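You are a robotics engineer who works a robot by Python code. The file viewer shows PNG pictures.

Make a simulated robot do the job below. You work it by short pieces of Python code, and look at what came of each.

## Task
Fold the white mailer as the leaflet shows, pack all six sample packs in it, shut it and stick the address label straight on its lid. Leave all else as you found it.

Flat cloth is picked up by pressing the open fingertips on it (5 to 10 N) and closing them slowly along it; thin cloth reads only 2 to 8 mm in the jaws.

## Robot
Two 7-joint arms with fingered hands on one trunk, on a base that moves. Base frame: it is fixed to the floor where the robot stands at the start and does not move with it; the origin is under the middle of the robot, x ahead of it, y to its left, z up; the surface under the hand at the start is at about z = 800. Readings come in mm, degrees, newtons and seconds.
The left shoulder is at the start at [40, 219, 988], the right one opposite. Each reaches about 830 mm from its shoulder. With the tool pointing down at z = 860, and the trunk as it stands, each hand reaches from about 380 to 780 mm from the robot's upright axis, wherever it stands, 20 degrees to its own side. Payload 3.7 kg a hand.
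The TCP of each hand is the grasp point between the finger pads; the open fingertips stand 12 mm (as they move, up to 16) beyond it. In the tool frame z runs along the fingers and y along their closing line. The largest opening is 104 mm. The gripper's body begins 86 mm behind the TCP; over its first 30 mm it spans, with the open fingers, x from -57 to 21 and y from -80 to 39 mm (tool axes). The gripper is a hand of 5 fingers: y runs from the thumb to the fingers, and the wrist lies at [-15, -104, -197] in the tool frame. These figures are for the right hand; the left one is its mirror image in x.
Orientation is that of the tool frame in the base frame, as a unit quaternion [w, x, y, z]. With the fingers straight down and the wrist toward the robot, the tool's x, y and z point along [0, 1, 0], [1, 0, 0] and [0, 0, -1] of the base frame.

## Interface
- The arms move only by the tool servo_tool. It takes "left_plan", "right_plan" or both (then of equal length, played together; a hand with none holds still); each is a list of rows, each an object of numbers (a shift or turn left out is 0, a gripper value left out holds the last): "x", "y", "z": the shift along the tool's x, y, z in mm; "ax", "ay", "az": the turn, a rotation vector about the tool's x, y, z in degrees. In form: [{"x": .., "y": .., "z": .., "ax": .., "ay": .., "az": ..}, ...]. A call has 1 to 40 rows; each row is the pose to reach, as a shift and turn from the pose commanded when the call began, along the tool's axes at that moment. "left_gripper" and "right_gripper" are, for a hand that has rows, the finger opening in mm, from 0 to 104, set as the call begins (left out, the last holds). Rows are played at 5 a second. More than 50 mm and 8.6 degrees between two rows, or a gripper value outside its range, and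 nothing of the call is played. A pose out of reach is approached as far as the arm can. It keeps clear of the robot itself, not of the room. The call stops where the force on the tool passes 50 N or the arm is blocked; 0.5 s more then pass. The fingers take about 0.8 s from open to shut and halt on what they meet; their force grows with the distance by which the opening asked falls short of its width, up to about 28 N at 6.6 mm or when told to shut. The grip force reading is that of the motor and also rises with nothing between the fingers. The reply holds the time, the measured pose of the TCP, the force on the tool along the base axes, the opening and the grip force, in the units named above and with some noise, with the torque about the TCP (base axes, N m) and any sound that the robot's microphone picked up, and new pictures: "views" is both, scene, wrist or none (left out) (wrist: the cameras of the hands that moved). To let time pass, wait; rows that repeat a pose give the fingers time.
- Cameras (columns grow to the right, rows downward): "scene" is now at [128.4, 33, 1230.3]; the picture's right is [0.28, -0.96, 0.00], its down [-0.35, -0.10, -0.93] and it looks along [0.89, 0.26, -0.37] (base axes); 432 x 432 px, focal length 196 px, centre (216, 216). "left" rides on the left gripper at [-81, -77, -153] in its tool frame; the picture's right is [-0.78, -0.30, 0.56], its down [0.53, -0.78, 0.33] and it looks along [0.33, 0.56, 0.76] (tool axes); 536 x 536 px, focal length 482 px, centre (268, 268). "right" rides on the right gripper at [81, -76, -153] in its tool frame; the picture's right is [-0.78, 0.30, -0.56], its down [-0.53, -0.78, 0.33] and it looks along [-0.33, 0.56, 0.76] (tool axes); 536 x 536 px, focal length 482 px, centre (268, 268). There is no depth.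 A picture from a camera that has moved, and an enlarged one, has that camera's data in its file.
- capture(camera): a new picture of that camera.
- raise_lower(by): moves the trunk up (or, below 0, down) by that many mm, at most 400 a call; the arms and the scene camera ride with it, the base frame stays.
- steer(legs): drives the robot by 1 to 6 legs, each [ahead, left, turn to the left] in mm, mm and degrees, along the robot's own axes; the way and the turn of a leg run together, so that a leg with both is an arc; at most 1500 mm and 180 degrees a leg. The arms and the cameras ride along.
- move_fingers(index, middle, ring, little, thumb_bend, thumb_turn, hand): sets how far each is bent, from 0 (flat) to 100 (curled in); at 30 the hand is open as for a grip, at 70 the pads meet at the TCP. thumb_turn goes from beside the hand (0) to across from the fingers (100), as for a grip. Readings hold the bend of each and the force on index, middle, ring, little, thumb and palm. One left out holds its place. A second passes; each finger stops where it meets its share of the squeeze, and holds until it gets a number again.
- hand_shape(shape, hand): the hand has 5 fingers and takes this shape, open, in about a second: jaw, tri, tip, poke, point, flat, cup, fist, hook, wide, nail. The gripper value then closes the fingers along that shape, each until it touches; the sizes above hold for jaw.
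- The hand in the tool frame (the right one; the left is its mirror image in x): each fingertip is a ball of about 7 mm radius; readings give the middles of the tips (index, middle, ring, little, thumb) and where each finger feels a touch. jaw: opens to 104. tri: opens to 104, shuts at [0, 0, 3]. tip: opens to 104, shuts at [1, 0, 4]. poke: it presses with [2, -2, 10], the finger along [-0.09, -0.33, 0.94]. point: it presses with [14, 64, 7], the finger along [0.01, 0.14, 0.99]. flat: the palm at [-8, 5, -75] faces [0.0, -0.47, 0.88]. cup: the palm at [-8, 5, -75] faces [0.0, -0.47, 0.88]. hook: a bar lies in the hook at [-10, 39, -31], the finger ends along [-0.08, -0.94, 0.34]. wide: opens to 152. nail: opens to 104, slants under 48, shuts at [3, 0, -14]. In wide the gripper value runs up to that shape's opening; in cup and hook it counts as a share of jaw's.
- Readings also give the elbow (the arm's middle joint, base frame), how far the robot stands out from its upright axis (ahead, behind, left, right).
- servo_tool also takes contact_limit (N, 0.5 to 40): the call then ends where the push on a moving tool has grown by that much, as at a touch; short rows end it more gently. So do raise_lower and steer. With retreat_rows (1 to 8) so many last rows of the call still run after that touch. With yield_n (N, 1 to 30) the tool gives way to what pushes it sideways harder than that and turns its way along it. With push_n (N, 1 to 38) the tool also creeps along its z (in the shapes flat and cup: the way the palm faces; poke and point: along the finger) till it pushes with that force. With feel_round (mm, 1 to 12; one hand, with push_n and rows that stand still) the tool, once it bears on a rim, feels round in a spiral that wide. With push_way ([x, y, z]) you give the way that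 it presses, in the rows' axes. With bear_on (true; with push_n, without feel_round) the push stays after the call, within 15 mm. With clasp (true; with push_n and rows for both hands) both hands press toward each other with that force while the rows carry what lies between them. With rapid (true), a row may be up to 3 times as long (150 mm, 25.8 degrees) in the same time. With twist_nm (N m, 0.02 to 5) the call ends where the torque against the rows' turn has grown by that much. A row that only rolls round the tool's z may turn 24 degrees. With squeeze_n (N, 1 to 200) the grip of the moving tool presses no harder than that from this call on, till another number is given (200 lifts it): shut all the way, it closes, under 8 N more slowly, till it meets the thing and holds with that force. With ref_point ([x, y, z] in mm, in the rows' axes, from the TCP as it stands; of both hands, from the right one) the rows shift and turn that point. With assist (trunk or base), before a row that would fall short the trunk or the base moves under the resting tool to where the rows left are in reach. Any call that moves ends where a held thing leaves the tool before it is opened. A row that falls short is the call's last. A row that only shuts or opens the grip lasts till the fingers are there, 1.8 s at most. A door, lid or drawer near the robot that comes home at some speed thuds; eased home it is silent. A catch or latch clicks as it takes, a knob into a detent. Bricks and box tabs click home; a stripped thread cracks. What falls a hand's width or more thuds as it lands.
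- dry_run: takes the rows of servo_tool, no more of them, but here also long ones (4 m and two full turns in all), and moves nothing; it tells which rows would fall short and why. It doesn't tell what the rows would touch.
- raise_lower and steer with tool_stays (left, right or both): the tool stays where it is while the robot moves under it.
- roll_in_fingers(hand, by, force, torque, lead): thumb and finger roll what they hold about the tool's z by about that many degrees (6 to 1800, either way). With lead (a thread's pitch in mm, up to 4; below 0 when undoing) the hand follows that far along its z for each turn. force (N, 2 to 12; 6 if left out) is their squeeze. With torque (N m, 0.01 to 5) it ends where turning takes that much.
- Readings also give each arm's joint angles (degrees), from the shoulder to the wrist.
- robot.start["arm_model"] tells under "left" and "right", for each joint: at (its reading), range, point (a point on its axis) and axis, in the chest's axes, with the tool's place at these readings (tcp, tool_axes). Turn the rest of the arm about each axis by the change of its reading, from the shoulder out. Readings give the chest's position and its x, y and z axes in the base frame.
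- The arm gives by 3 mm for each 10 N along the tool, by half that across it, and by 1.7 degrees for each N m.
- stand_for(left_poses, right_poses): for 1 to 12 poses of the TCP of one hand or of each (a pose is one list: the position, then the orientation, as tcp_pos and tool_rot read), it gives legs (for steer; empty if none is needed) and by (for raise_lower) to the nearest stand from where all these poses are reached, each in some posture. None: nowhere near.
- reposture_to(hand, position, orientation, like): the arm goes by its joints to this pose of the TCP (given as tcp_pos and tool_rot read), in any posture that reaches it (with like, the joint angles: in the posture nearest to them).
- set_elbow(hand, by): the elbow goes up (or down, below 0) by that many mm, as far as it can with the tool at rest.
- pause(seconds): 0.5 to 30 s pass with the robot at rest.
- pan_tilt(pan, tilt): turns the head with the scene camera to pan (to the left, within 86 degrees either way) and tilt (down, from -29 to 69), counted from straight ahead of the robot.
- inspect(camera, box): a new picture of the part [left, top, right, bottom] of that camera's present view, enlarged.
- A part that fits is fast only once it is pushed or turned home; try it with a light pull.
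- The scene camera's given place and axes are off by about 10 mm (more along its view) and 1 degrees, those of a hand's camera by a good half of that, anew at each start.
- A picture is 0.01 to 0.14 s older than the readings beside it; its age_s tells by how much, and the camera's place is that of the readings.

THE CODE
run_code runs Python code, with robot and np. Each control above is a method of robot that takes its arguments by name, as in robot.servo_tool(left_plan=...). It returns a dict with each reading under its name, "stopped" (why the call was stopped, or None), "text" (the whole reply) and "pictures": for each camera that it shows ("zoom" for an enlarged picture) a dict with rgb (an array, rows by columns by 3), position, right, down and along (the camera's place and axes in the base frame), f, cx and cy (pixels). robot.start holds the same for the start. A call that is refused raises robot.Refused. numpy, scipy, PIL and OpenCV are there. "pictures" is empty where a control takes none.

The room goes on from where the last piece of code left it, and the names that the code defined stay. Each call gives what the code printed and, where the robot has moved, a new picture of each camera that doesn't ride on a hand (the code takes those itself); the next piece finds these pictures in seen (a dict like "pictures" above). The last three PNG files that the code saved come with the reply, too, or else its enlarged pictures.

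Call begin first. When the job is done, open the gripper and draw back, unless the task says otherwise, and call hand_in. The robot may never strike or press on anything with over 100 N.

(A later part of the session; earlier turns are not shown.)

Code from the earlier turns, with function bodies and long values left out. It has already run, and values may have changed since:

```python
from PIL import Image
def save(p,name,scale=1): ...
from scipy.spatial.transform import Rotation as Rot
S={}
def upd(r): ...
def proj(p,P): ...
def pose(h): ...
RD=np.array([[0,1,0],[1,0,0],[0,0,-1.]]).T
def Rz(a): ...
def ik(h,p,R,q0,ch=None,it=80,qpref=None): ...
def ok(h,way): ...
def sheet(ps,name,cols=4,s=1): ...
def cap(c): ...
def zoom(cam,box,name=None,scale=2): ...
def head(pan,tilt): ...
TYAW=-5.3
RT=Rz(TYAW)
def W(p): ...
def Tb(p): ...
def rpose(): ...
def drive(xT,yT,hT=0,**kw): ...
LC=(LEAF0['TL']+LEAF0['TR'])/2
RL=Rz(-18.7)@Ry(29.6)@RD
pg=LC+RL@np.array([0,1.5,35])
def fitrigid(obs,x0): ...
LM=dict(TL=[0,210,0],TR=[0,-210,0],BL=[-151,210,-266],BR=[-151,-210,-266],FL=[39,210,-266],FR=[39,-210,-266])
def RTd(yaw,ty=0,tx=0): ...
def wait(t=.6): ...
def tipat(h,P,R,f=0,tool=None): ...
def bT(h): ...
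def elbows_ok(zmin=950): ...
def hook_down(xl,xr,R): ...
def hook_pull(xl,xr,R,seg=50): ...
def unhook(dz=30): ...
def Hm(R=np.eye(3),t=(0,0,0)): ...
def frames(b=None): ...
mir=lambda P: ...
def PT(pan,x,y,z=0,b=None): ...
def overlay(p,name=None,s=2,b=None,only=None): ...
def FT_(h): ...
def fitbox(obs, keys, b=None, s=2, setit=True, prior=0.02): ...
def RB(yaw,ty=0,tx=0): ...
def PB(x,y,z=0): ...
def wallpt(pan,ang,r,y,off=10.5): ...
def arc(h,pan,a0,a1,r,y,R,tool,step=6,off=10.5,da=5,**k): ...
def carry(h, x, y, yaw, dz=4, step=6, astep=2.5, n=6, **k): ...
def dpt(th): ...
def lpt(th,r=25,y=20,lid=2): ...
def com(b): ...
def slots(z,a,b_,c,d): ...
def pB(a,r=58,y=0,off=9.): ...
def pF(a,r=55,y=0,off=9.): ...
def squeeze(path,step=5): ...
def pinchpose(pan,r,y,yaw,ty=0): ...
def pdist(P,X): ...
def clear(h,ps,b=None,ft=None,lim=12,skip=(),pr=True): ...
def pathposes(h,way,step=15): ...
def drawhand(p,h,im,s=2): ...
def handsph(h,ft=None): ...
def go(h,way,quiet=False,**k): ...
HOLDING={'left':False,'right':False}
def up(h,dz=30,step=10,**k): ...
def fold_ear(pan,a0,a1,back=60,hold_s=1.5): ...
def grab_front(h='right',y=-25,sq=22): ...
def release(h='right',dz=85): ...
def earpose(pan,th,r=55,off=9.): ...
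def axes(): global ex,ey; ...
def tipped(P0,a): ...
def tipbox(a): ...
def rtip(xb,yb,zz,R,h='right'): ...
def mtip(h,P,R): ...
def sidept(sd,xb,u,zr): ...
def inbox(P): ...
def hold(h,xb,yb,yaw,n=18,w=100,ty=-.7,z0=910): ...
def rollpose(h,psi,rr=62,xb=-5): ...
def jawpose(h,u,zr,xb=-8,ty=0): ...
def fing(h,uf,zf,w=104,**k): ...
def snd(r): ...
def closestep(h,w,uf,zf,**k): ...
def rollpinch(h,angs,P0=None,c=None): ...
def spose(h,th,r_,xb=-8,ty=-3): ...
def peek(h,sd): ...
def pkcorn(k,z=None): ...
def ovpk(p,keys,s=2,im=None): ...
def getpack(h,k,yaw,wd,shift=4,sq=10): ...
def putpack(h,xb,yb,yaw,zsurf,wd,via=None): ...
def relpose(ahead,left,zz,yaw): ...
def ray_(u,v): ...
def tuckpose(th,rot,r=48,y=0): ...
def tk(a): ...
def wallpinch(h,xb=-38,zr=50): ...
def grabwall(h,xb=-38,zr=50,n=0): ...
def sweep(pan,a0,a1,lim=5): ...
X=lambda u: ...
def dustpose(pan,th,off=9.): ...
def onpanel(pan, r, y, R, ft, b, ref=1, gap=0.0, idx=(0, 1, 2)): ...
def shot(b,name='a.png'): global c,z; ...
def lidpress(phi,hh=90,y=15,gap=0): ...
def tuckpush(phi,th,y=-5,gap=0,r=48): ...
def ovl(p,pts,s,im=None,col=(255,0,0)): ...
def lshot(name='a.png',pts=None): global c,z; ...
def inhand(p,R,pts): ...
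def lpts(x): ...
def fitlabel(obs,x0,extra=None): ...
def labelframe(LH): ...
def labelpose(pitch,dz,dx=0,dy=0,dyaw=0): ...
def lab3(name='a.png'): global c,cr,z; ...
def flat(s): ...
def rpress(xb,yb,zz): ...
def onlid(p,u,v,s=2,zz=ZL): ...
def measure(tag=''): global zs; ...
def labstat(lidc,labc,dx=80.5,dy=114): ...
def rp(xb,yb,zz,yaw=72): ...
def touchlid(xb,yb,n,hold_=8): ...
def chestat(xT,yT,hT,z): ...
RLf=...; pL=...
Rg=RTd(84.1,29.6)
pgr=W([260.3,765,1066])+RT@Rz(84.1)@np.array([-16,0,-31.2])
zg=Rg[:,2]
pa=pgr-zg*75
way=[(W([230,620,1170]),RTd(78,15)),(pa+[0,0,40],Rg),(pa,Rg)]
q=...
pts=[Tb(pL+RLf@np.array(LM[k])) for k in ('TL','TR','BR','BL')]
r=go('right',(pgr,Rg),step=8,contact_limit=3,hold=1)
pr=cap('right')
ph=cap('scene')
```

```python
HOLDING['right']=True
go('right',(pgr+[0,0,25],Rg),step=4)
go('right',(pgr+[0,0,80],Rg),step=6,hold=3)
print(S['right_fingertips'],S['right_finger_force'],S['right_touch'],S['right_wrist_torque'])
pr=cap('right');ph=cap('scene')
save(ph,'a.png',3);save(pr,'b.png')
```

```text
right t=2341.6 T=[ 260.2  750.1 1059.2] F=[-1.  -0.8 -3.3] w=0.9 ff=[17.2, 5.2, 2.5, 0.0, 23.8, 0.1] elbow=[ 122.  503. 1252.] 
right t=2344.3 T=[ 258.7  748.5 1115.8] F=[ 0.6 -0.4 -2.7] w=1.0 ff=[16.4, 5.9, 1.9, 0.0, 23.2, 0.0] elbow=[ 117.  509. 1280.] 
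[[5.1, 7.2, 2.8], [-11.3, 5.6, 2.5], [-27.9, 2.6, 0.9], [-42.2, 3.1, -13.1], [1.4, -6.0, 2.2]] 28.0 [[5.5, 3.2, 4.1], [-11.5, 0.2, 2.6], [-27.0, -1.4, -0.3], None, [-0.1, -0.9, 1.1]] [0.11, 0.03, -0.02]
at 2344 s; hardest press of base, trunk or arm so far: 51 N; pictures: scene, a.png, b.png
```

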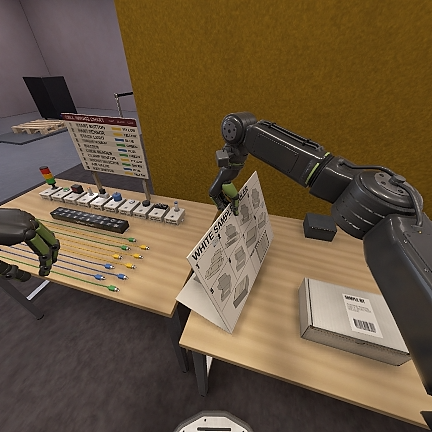

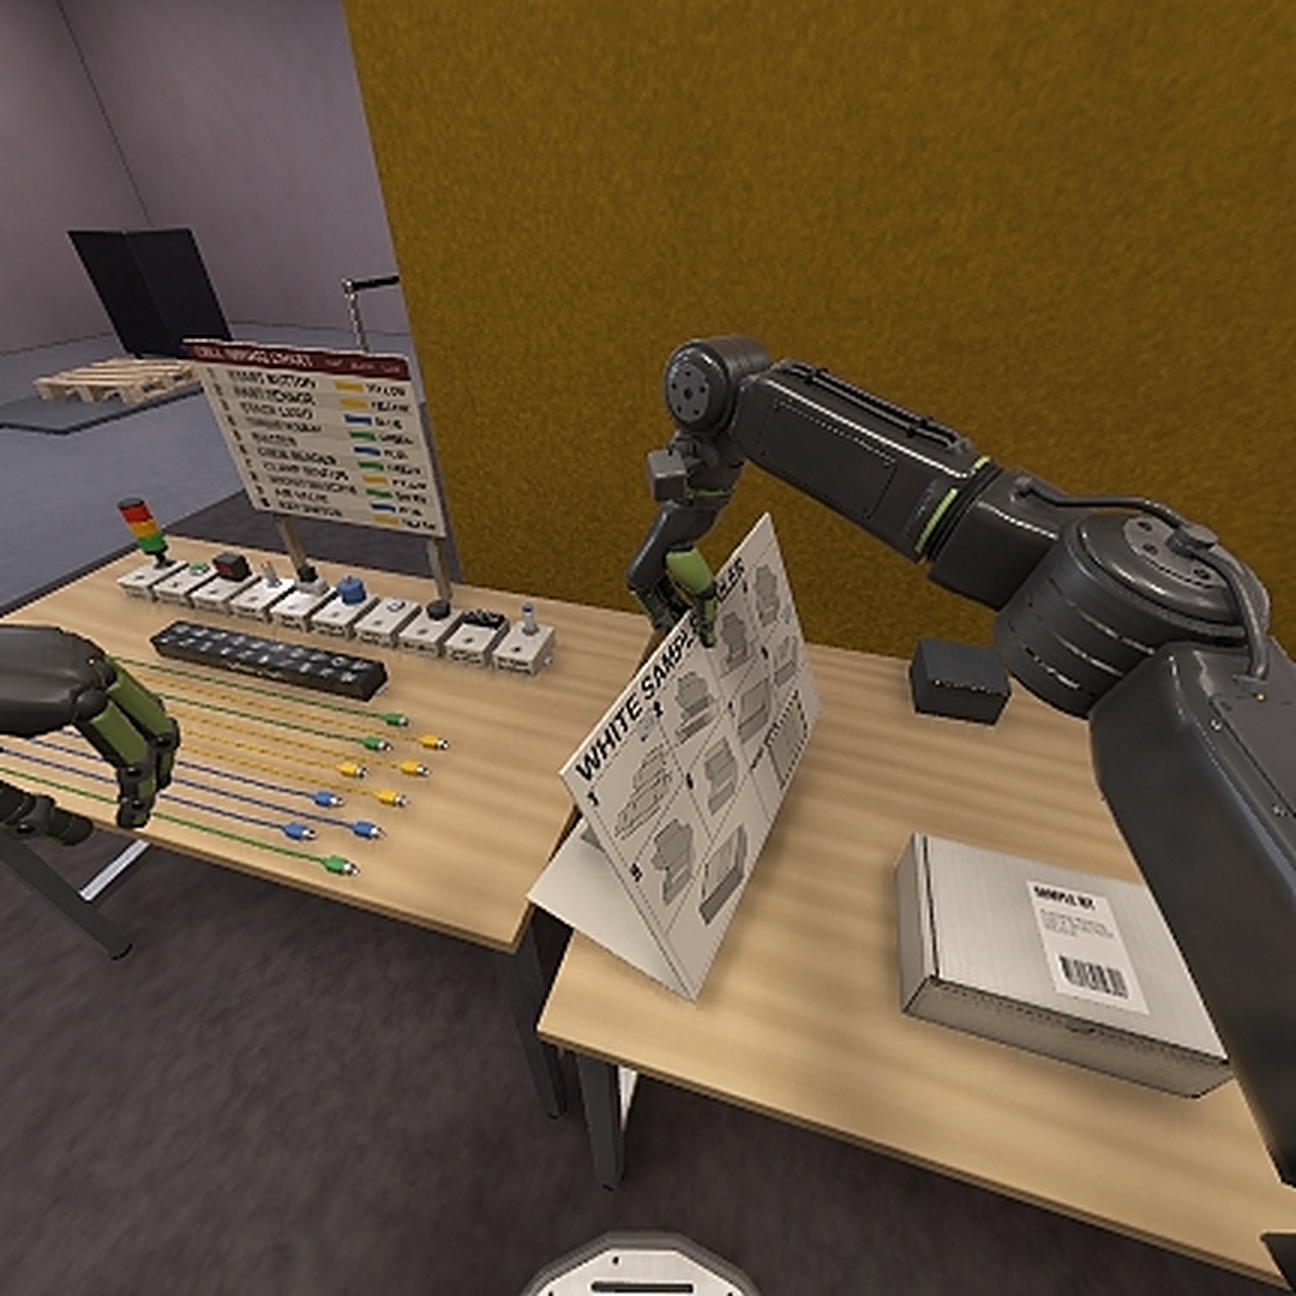

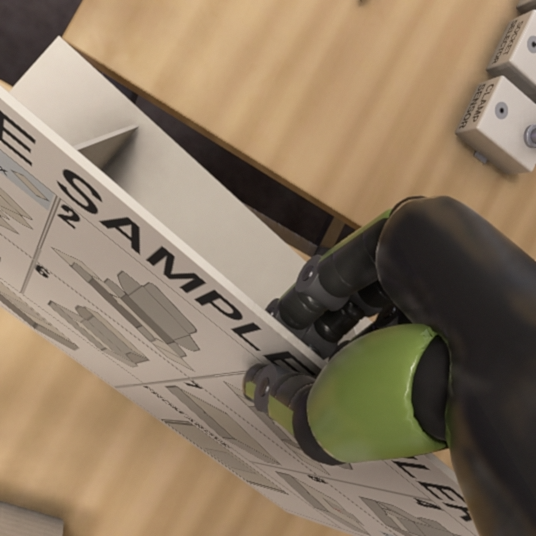

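```python
o=[(ph,LM['TL'],(561/3,770/3)),(ph,LM['TR'],(767/3,513/3)),(ph,LM['BL'],(695/3,1001/3)),(ph,LM['BR'],(822/3,714/3)),(ph,LM['FL'],(528/3,897/3)),(pr,LM['FL'],(59,37))]
pH,RH,res=fitrigid(o,np.r_[pL+[0,0,80],Rot.from_matrix(RLf).as_rotvec()])
print(Tb(pH),Rot.from_matrix(RT.T@RH).as_euler('ZYX',degrees=True),res)
for k in LM: print(k,Tb(pH+RH@np.array(LM[k])))
pt,Rt=pose('right');LEAFH=(Rt.T@(pH-pt),Rt.T@RH);print(LEAFH[0])
def leafpts(p,R): return {k:Tb(p+R@(LEAFH[0]+LEAFH[1]@np.array(LM[k]))) for k in LM}
```

```text
[ 260.3  760.3 1146.7] [77.4 -8.1 -3. ] 0.8178516090115409
TL [  56.   807.6 1135.7]
TR [ 464.6  713.  1157.7]
BL [ 45.3 695.  851.5]
BR [453.9 600.4 873.5]
FL [ 86.3 878.6 878.2]
FR [495.  784.  900.2]
[ -0.4  -5.  -32.7]
at 2344 s; hardest press of base, trunk or arm so far: 51 N; pictures: none, as the robot has not moved
```

```python
way=[(W([245,735,1180]),Rg),(W([235,700,1225]),Rg)]
way2=[(W([235,680,1225]),RTd(60,29.6)),(W([240,650,1225]),RTd(35,29.6)),(W([245,620,1225]),RTd(8.3,29.6))]
print(ok('right',way+way2))
for P,R_ in way+way2:
    L=leafpts(P,R_);print({k:L[k].round().tolist() for k in ('TL','TR','BL','BR')})
go('right',way,step=8,hold=1)
go('right',way2,step=8,astep=2.5,hold=3)
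print(S['right_joint angles'],S['right_fingertips'])
ph=head(-5,30);save(ovl(ph,[leafpts(*pose('right'))[k] for k in ('TL','TR','BR','BL')],2.5),'a.png')
```

```text
True
{'TL': [42.0, 794.0, 1200.0], 'TR': [451.0, 700.0, 1222.0], 'BL': [32.0, 682.0, 916.0], 'BR': [440.0, 588.0, 937.0]}
{'TL': [32.0, 759.0, 1245.0], 'TR': [441.0, 665.0, 1267.0], 'BL': [22.0, 647.0, 961.0], 'BR': [430.0, 553.0, 982.0]}
{'TL': [74.0, 816.0, 1245.0], 'TR': [409.0, 564.0, 1267.0], 'BL': [18.0, 718.0, 961.0], 'BR': [353.0, 466.0, 982.0]}
{'TL': [152.0, 842.0, 1245.0], 'TR': [348.0, 471.0, 1267.0], 'BL': [60.0, 776.0, 961.0], 'BR': [256.0, 406.0, 982.0]}
{'TL': [252.0, 831.0, 1245.0], 'TR': [261.0, 412.0, 1267.0], 'BL': [141.0, 814.0, 961.0], 'BR': [150.0, 394.0, 982.0]}
right t=2348.3 T=[ 235.5  698.8 1224.1] F=[ 0.1 -0.3 -2.1] w=1.0 ff=[16.2, 6.3, 1.7, 0.0, 23.4, 0.0] elbow=[ 110.  467. 1333.] 
right t=2355.2 T=[ 244.3  619.9 1223.5] F=[ 0.2  0.2 -3.1] w=0.6 ff=[16.3, 5.6, 2.9, 0.0, 23.7, 0.0] elbow=[  99.  377. 1339.] 
[112.8, 30.1, -85.6, 72.1, 98.7, -106.0, 49.8] [[5.5, 6.4, 3.3], [-11.4, 5.7, 3.9], [-27.8, 2.8, 1.0], [-42.2, 3.1, -13.1], [-0.7, -6.2, 2.4]]
at 2356 s; hardest press of base, trunk or arm so far: 51 N; pictures: scene, a.png
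```

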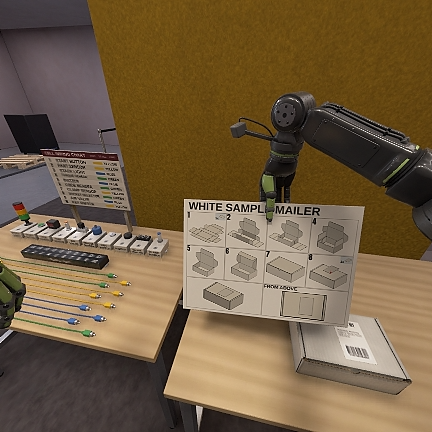

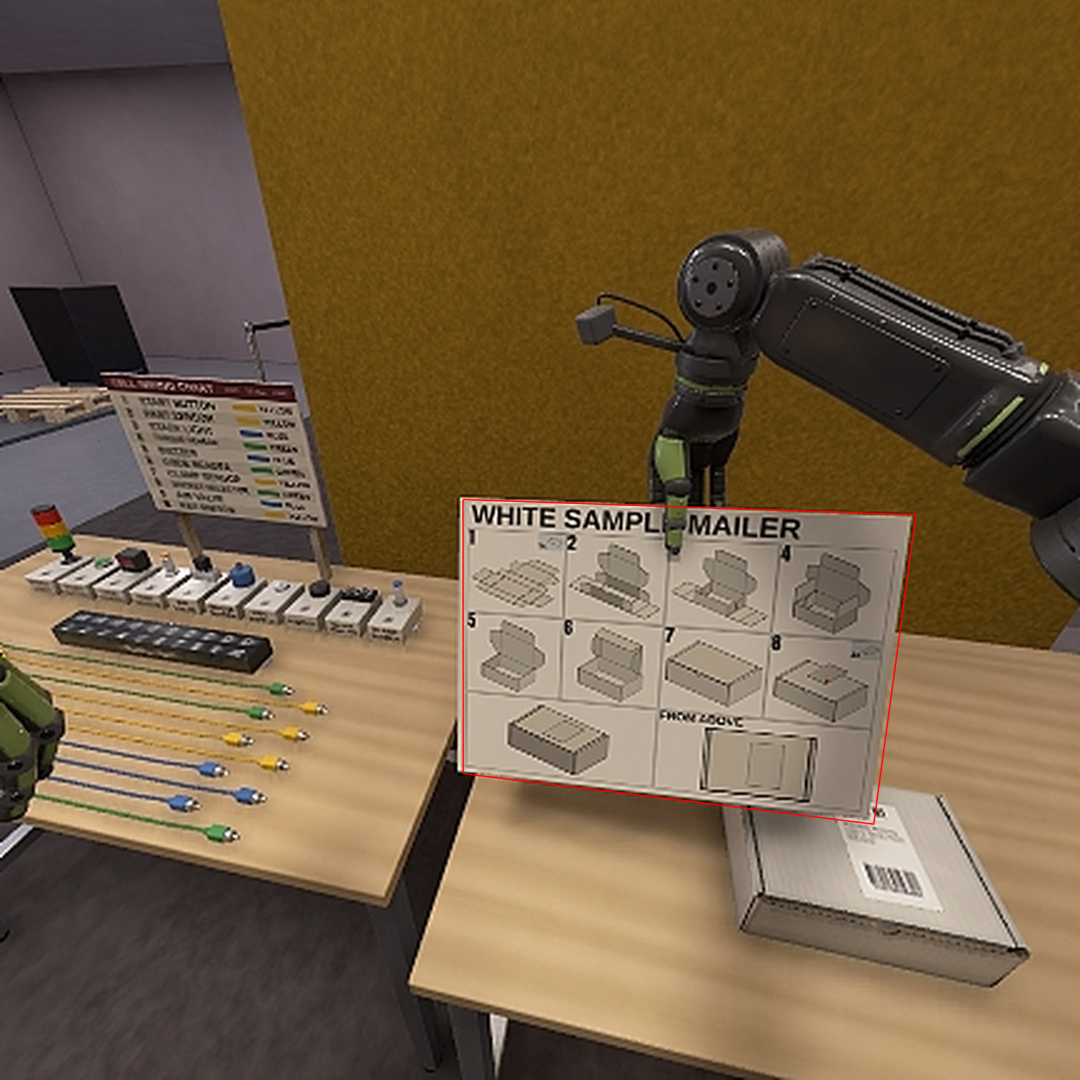

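```python
z=zoom('scene',[180,195,370,335],'b.png',2)
x,y,hd=rpose()
r=upd(robot.steer(legs=[[0,0,float(TYAW-hd)]]));print(r['stopped'],bT('right'));snd(r)
ph=cap('scene');save(ovl(ph,[leafpts(*pose('right'))[k] for k in ('TL','TR','BR','BL')],2),'a.png')
print({k:v.round().tolist() for k,v in leafpts(*pose('right')).items()})
```

```text
None right t=2357.8 T=[ 217.5  482.3 1225.5] F=[ 0.5 -0.3 -3.2] w=0.5 ff=[15.8, 5.5, 2.9, 0.1, 23.2, 0.0] elbow=[  11.  286. 1339.] 
{'TL': [280.0, 684.0, 1246.0], 'TR': [179.0, 277.0, 1267.0], 'BL': [167.0, 697.0, 962.0], 'BR': [67.0, 290.0, 983.0], 'FL': [350.0, 653.0, 988.0], 'FR': [250.0, 246.0, 1009.0]}
at 2358 s; hardest press of base, trunk or arm so far: 51 N; pictures: scene, b.png, a.png
```

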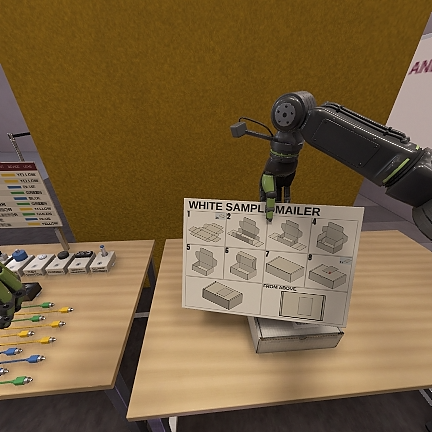

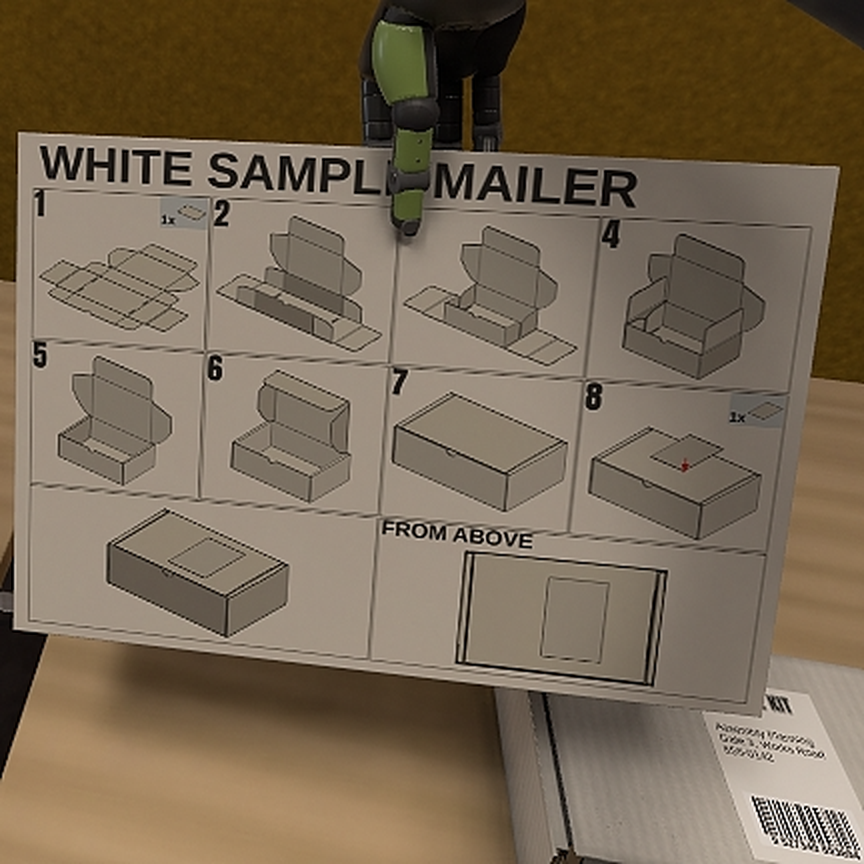

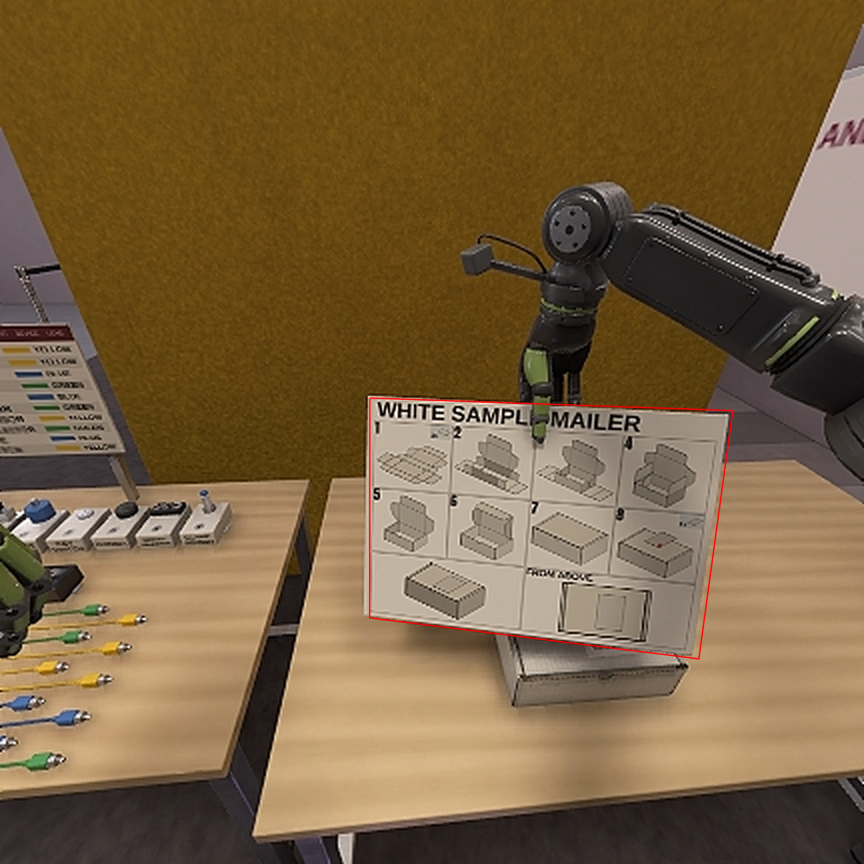

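```python
r=drive(-265,370,contact_limit=10);snd(r);print(bT('right'))
r=drive(-250,100,contact_limit=10);snd(r);print(bT('right'),bT('left'))
ph=head(-12,35);save(ovl(ph,[leafpts(*pose('right'))[k] for k in ('TL','TR','BR','BL')],3),'a.png')
print({k:v.round().tolist() for k,v in leafpts(*pose('right')).items()})
```

```text
robot T [-265.8  369.6] 0.2 None [583.0, 293.0, 605.0, 428.0]
right t=2364.4 T=[ 235.6  210.8 1225.4] F=[-0.5 -0.2 -2.7] w=0.5 ff=[15.9, 5.7, 2.5, 0.1, 23.5, 0.1] elbow=[  34.   15. 1341.] 
robot T [-247.6  108.8] 0.5 None [583.0, 293.0, 604.0, 429.0]
right t=2370.1 T=[ 252.5  -53.5 1225.8] F=[-0.6 -0.8 -2.9] w=0.5 ff=[15.8, 5.7, 2.7, 0.0, 23.3, 0.0] elbow=[  52. -253. 1338.]  left t=2370.1 T=[  43.6  418.3 1175.3] F=[-0.3  0.2  0.6] w=11.2 ff=[0.1, 0.0, 0.1, 0.0, 0.0, 0.0] elbow=[-240.  640. 1261.] 
{'TL': [312.0, 150.0, 1245.0], 'TR': [218.0, -259.0, 1266.0], 'BL': [199.0, 161.0, 960.0], 'BR': [105.0, -248.0, 981.0], 'FL': [383.0, 120.0, 987.0], 'FR': [289.0, -288.0, 1008.0]}
at 2371 s; hardest press of base, trunk or arm so far: 51 N; pictures: scene, a.png
```

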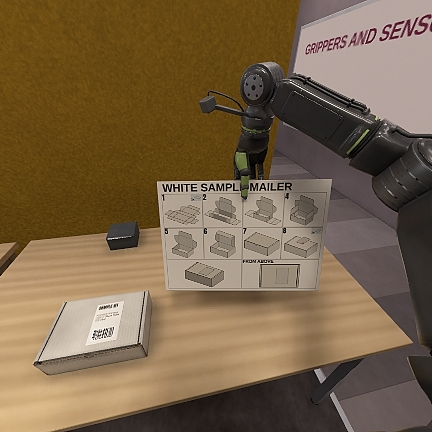

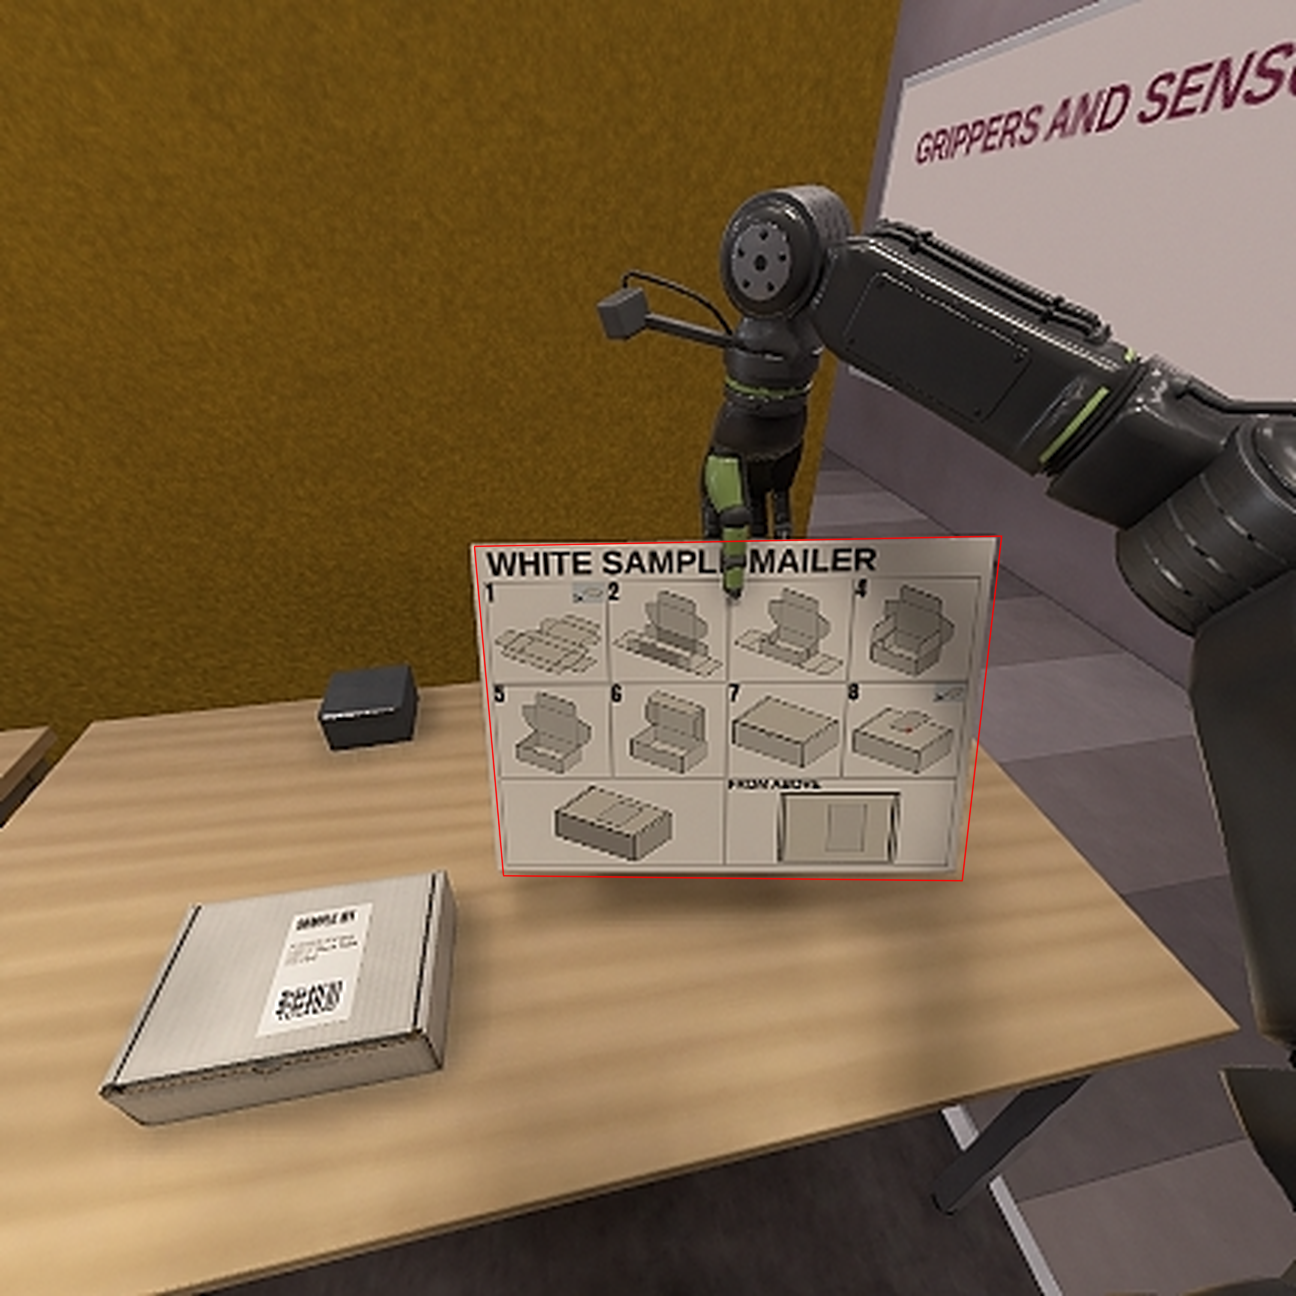

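```python
Rl0=Rz(-18.7)
def handfor(top,Rl):
    Rh=Rl@LEAFH[1].T;return np.array(top)-Rh@LEAFH[0],Rh
Ph,Rh=handfor(LC+[0,0,50],Rl0)
print(Tb(Ph),Rot.from_matrix(RT.T@Rh@RD.T).as_euler('ZYX',degrees=True))
p_,R_=pose('right')
way=[(Ph+[0,0,70],R_),(Ph,Rh)]
for P,RR in way: print({k:v.round().tolist() for k,v in leafpts(P,RR).items()})
print(ok('right',way+[(Ph-[0,0,60],Rh)]))
go('right',way,step=7,astep=1.5,hold=3)
ph=head(-12,38);pr=cap('right')
save(ovl(ph,[leafpts(*pose('right'))[k] for k in ('TL','TR','BR','BL')],3),'a.png');save(pr,'b.png')
```

```text
[ 273.   -68.2 1087.1] [-3.8 37.3  4.9]
{'TL': [332.0, 134.0, 1177.0], 'TR': [238.0, -274.0, 1198.0], 'BL': [219.0, 146.0, 893.0], 'BR': [125.0, -263.0, 914.0], 'FL': [403.0, 105.0, 920.0], 'FR': [309.0, -304.0, 941.0]}
{'TL': [337.0, 132.0, 1116.0], 'TR': [240.0, -277.0, 1116.0], 'BL': [190.0, 167.0, 850.0], 'BR': [93.0, -242.0, 850.0], 'FL': [375.0, 123.0, 850.0], 'FR': [278.0, -286.0, 850.0]}
True
right t=2376.1 T=[ 275.   -68.5 1087.7] F=[ 0.5 -0.5 -2.8] w=0.5 ff=[16.9, 5.4, 2.5, 0.0, 23.8, 0.1] elbow=[  65. -266. 1267.]
at 2377 s; hardest press of base, trunk or arm so far: 51 N; pictures: scene, a.png, b.png
```

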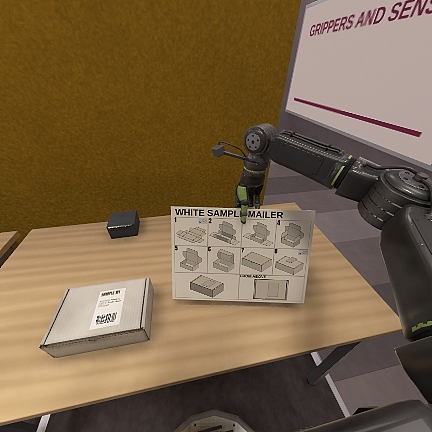

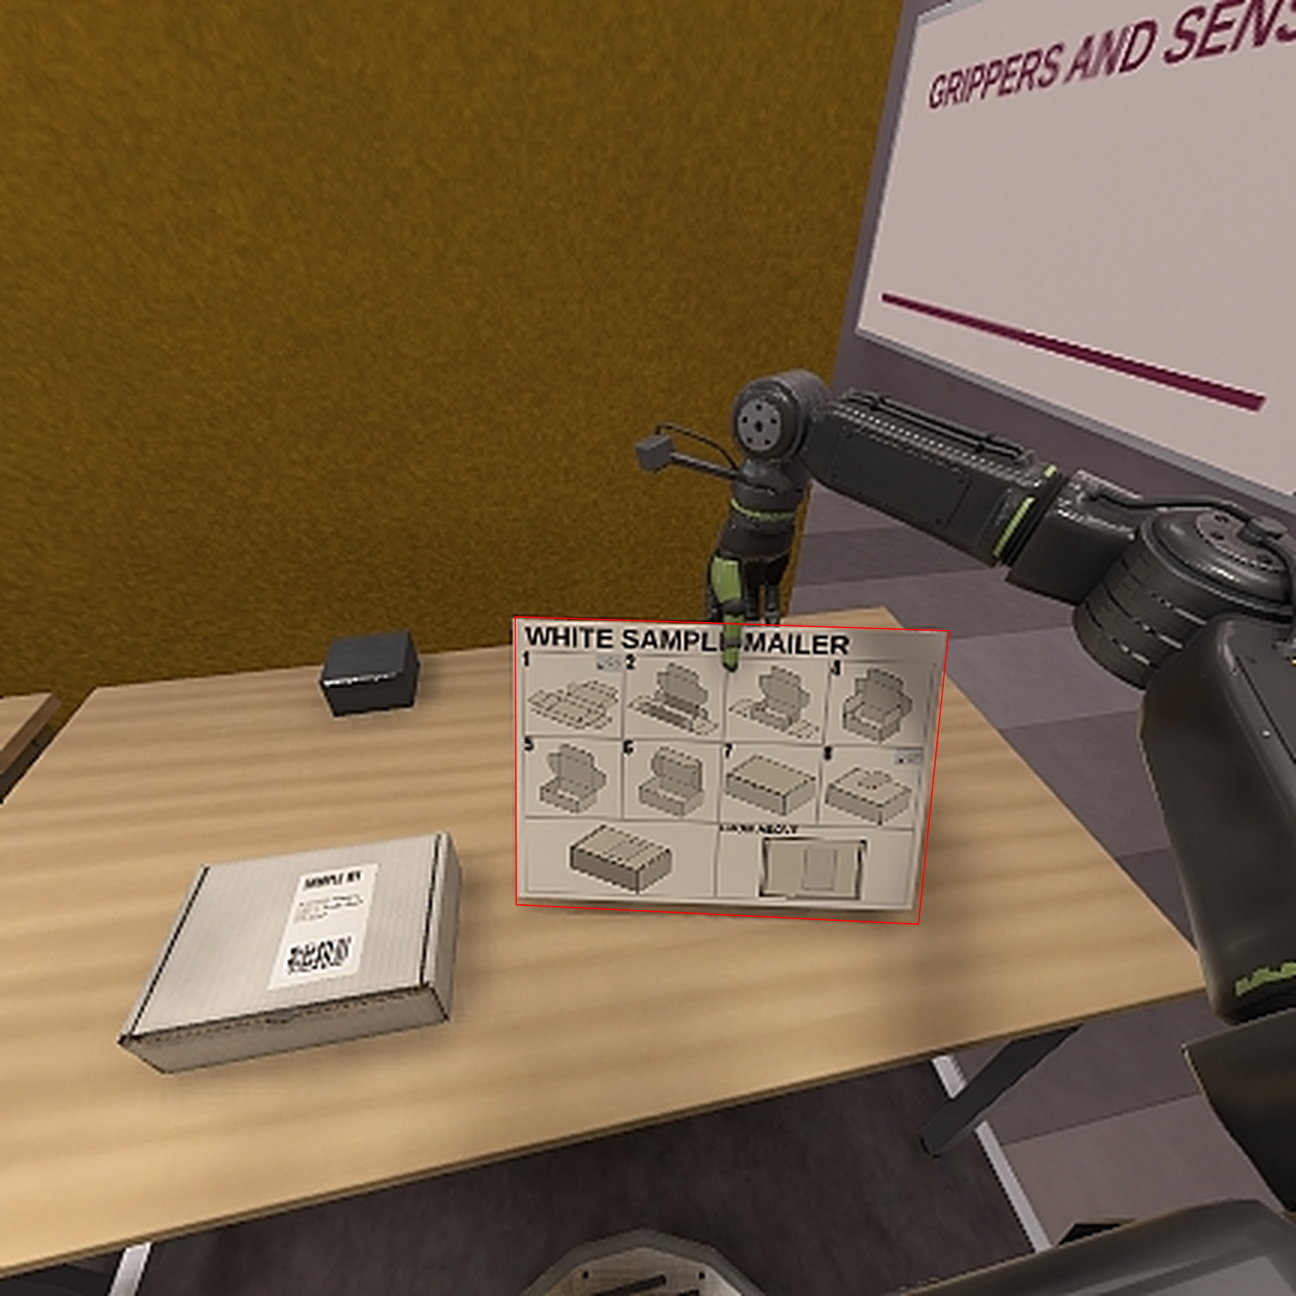

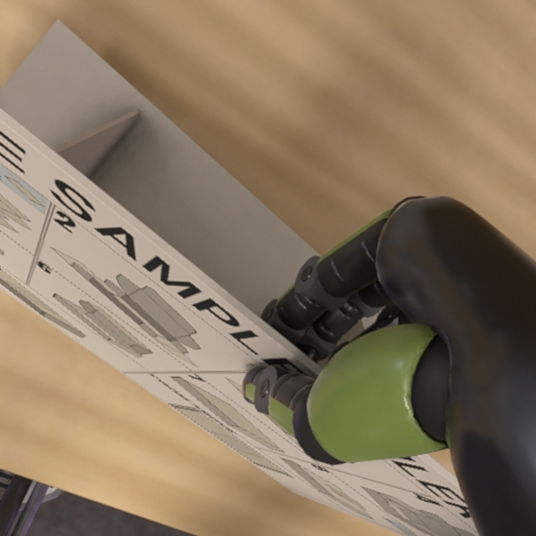

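```python
o=[(ph,LM['TL'],(513/3,618/3)),(ph,LM['TR'],(946/3,630/3)),(ph,LM['BL'],(516/3,899/3)),(ph,LM['BR'],(912/3,912/3)),(pr,LM['FL'],(58,19))]
pH,RH,res=fitrigid(o,np.r_[LC+[0,0,50],Rot.from_matrix(Rl0).as_rotvec()])
print(Tb(pH),Rot.from_matrix(RT.T@RH).as_euler('ZYX',degrees=True),res)
for k in LM: print(k,Tb(pH+RH@np.array(LM[k])))
bt=LC+Rl0@np.array([-151,0,-266.]);bn=pH+RH@np.array([-151,0,-266.])
d=bt-bn;print('shift',RT.T@d)
p_,R_=pose('right')
P1=p_+np.array([d[0],d[1],d[2]+20])
go('right',(P1,Rh),step=4,hold=2)
for i in range(9):
    r=go('right',(P1-[0,0,5+3*i],Rh),step=3,hold=2,quiet=True)
    F=RT.T@np.array(S['right_mean force']);print(i,Tb(pose('right')[0]),F)
    if F[2]>-1.4: break
```

```text
[ 287.4  -70.4 1119.6] [-12.3  -3.7   0.5] 1.1839981331684157
TL [ 332.   134.8 1121.4]
TR [ 242.8 -275.7 1117.9]
BL [202.2 165.3 846.1]
BR [ 113.  -245.1  842.6]
FL [387.4 125.  858.5]
FR [ 298.3 -285.4  855. ]
shift [-16.    2.4 -44.3]
right t=2379.2 T=[ 258.2  -66.6 1063. ] F=[-0.9  0.  -2.6] w=0.5 ff=[17.0, 5.3, 2.6, 0.0, 23.8, 0.0] elbow=[  58. -279. 1254.] 
0 [ 259.6  -65.4 1057.8] [-0.4 -0.1 -2.9]
1 [ 259.1  -66.2 1055.3] [ 0.1 -0.6 -2.6]
2 [ 259.   -67.3 1054.8] [-0.  -0.1 -3. ]
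3 [ 258.9  -64.9 1048.4] [-0.  -0.1 -2.7]
4 [ 258.   -65.8 1045.9] [ 0.2 -0.2 -2.8]
5 [ 260.5  -65.8 1044.1] [ 0.4  0.1 -2.8]
6 [ 258.2  -67.  1040.3] [ 0.1  0.1 -2.2]
7 [ 257.4  -66.1 1038. ] [ 0.7 -0.7 -1.3]
at 2386 s; hardest press of base, trunk or arm so far: 51 N; pictures: scene
```

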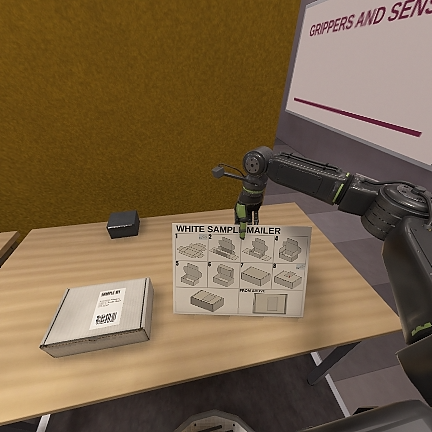

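```python
from scipy.spatial.transform import Slerp
Rm=Slerp([0,1],Rot.from_matrix([Rh,RL]))(0.5).as_matrix()
Pa=pose('right')[0];Pb=pg+[0,0,-0.5]
for t in (0.35,0.7,1.0):
    Rt_=Slerp([0,1],Rot.from_matrix([Rh,Rm]))(t).as_matrix()
    go('right',(Pa+(Pb-Pa)*t,Rt_),step=2,astep=0.7,hold=3,quiet=True)
    print(Tb(pose('right')[0]),RT.T@np.array(S['right_mean force']),S['right_wrist_torque'],S['right_finger forces'])
ph=cap('scene');pr=cap('right')
tgt=[Tb(LC+Rl0@np.array(LM[k])) for k in ('TL','TR','BR','BL')]
save(ovl(ph,tgt,3),'a.png');save(ovl(pr,[Tb(LC+Rl0@np.array(LM[k])) for k in ('BL','FL','FR','BR')],1),'b.png')
```

```text
[ 263.4  -66.4 1036. ] [ 0.3 -0.1 -1.7] [0.02, -0.01, -0.01] [15.1, 6.2, 2.3, 0.1, 22.7, 0.0]
[ 268.3  -67.9 1036.1] [ 0.2 -0.4 -1.7] [0.01, -0.03, 0.04] [14.7, 6.3, 2.7, 0.0, 22.6, 0.1]
[ 272.4  -68.6 1034.4] [-0.6 -0.4 -0.5] [0.01, 0.01, 0.09] [13.9, 6.2, 3.6, 0.0, 24.1, 0.0]
at 2390 s; hardest press of base, trunk or arm so far: 51 N; pictures: scene, a.png, b.png
```

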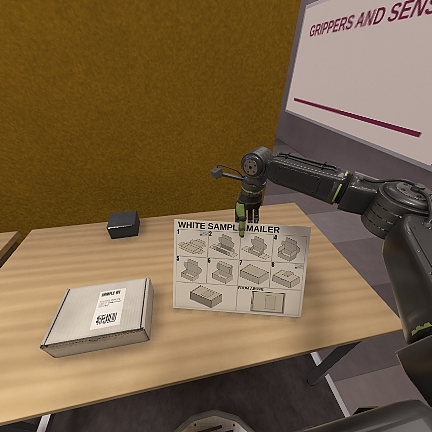

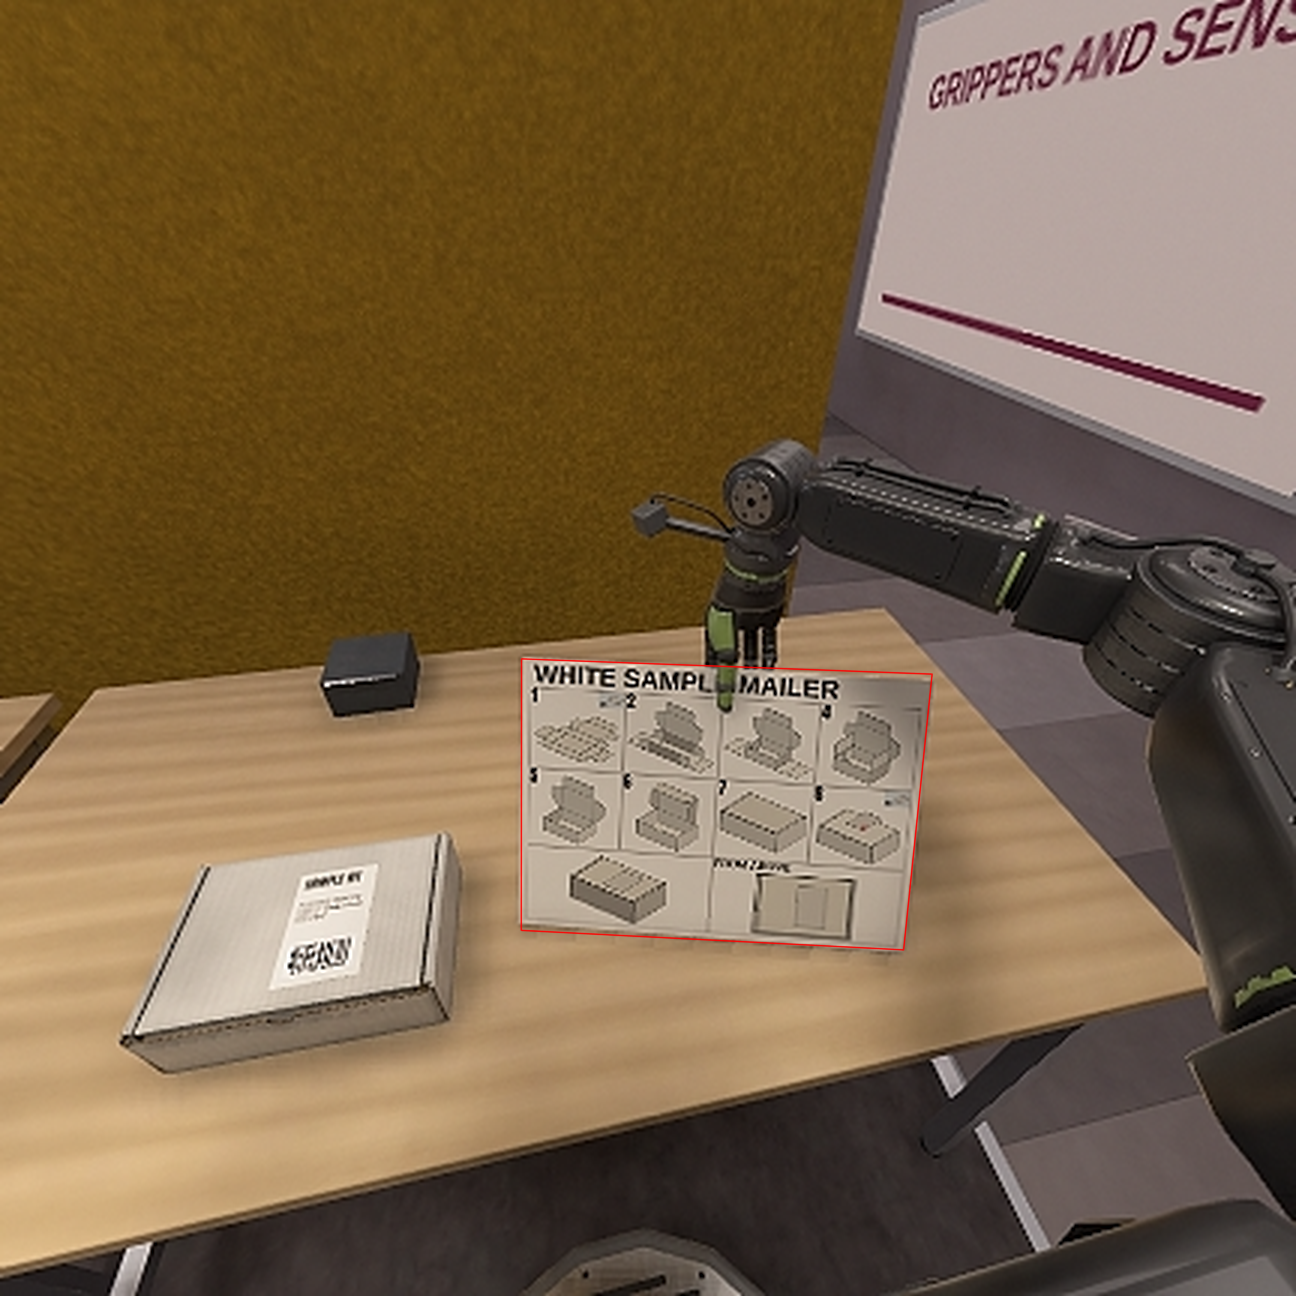

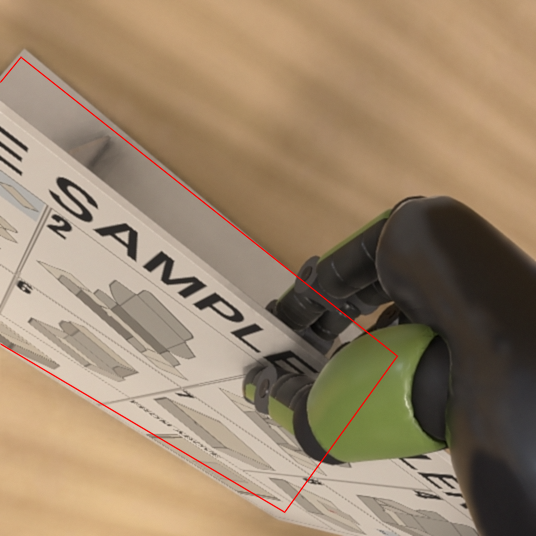

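```python
HOLDING['right']=False
p_,R_=pose('right')
for g in (10,25,60):
    r=go('right',(p_,R_),grip=g,hold=3);snd(r)
r=go('right',(p_-RL[:,2]*80,R_),step=8,contact_limit=3);snd(r)
go('right',(p_-RL[:,2]*80+[0,0,70],R_),step=15)
ph=cap('scene')
save(ovl(ph,tgt,3),'a.png')
```

```text
right t=2391.4 T=[ 273.1  -69.7 1033.5] F=[-0.7  0.5 -0.4] w=9.9 ff=[0.0, 0.0, 0.1, 0.0, 0.0, 0.0] elbow=[  61. -280. 1246.] 
right t=2392.3 T=[ 272.8  -68.2 1033.9] F=[ 0.  -0.3  0.1] w=25.2 ff=[0.0, 0.0, 0.1, 0.1, 0.1, 0.0] elbow=[  59. -279. 1246.] 
right t=2393.2 T=[ 271.4  -68.6 1036. ] F=[ 0.5 -0.1 -0.1] w=59.1 ff=[0.0, 0.1, 0.0, 0.1, 0.1, 0.1] elbow=[  60. -280. 1250.] 
right t=2396.9 T=[ 311.9  -78.5 1103.1] F=[-0.5 -0.1 -0.7] w=59.6 ff=[0.0, 0.0, 0.0, 0.0, 0.0, 0.1] elbow=[  77. -243. 1273.] 
right t=2398.7 T=[ 312.8  -77.6 1173.1] F=[-0.4 -0.6  0.4] w=59.6 ff=[0.1, 0.0, 0.1, 0.0, 0.1, 0.0] elbow=[  73. -230. 1311.]
at 2399 s; hardest press of base, trunk or arm so far: 51 N; pictures: scene, a.png
```

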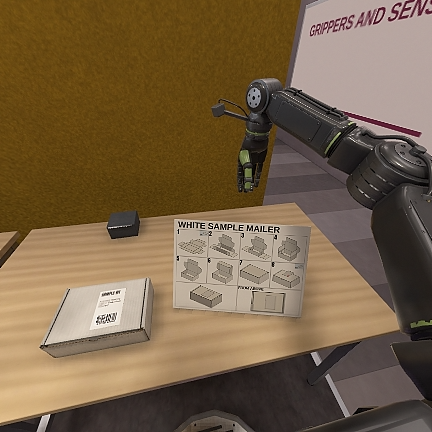

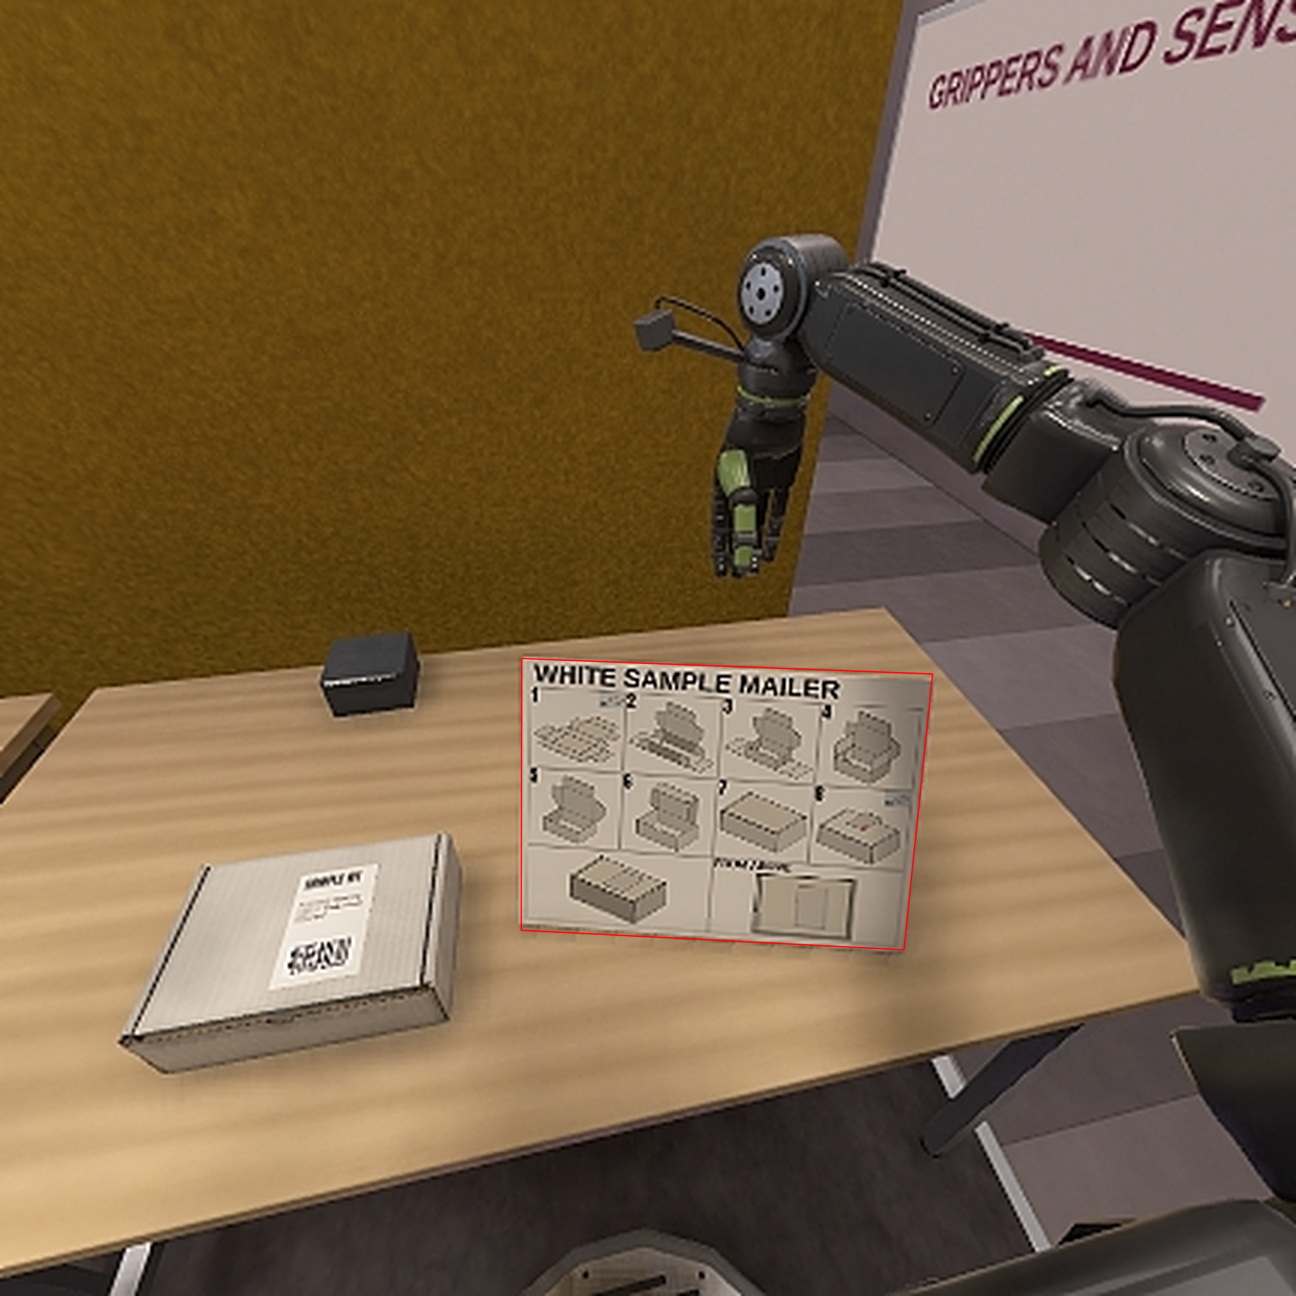

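```python
way=[(W([200,-150,1185]),RTd(10,15)),relpose(350,-300,1160,45)]
print(ok('right',way))
go('right',way,grip=104,step=25,astep=5)
p0s=robot.start['pictures']['scene']
ph=head(30,42)
uv=np.array([proj(ph,W(PB(x,y,z))) for x in(-90,90) for y in(-130,130) for z in (0,88)])
c=uv.mean(0);h_=(uv.max(0)-uv.min(0)).max()/2+10
z=zoom('scene',[c[0]-h_,c[1]-h_,c[0]+h_,c[1]+h_],'b.png',2.5)
sheet([ovl(p0s,tgt,1.8),np.array(Image.fromarray(ph['rgb']).resize((777,777),Image.LANCZOS))],'a.png',2)
```

```text
True
right t=2402.5 T=[ 104.5 -186.4 1157.6] F=[ 0.2  0.3 -0.2] w=101.5 ff=[0.0, 0.1, 0.1, 0.0, 0.0, 0.0] elbow=[-180. -425. 1237.]
at 2404 s; hardest press of base, trunk or arm so far: 51 N; pictures: scene, b.png, a.png
```

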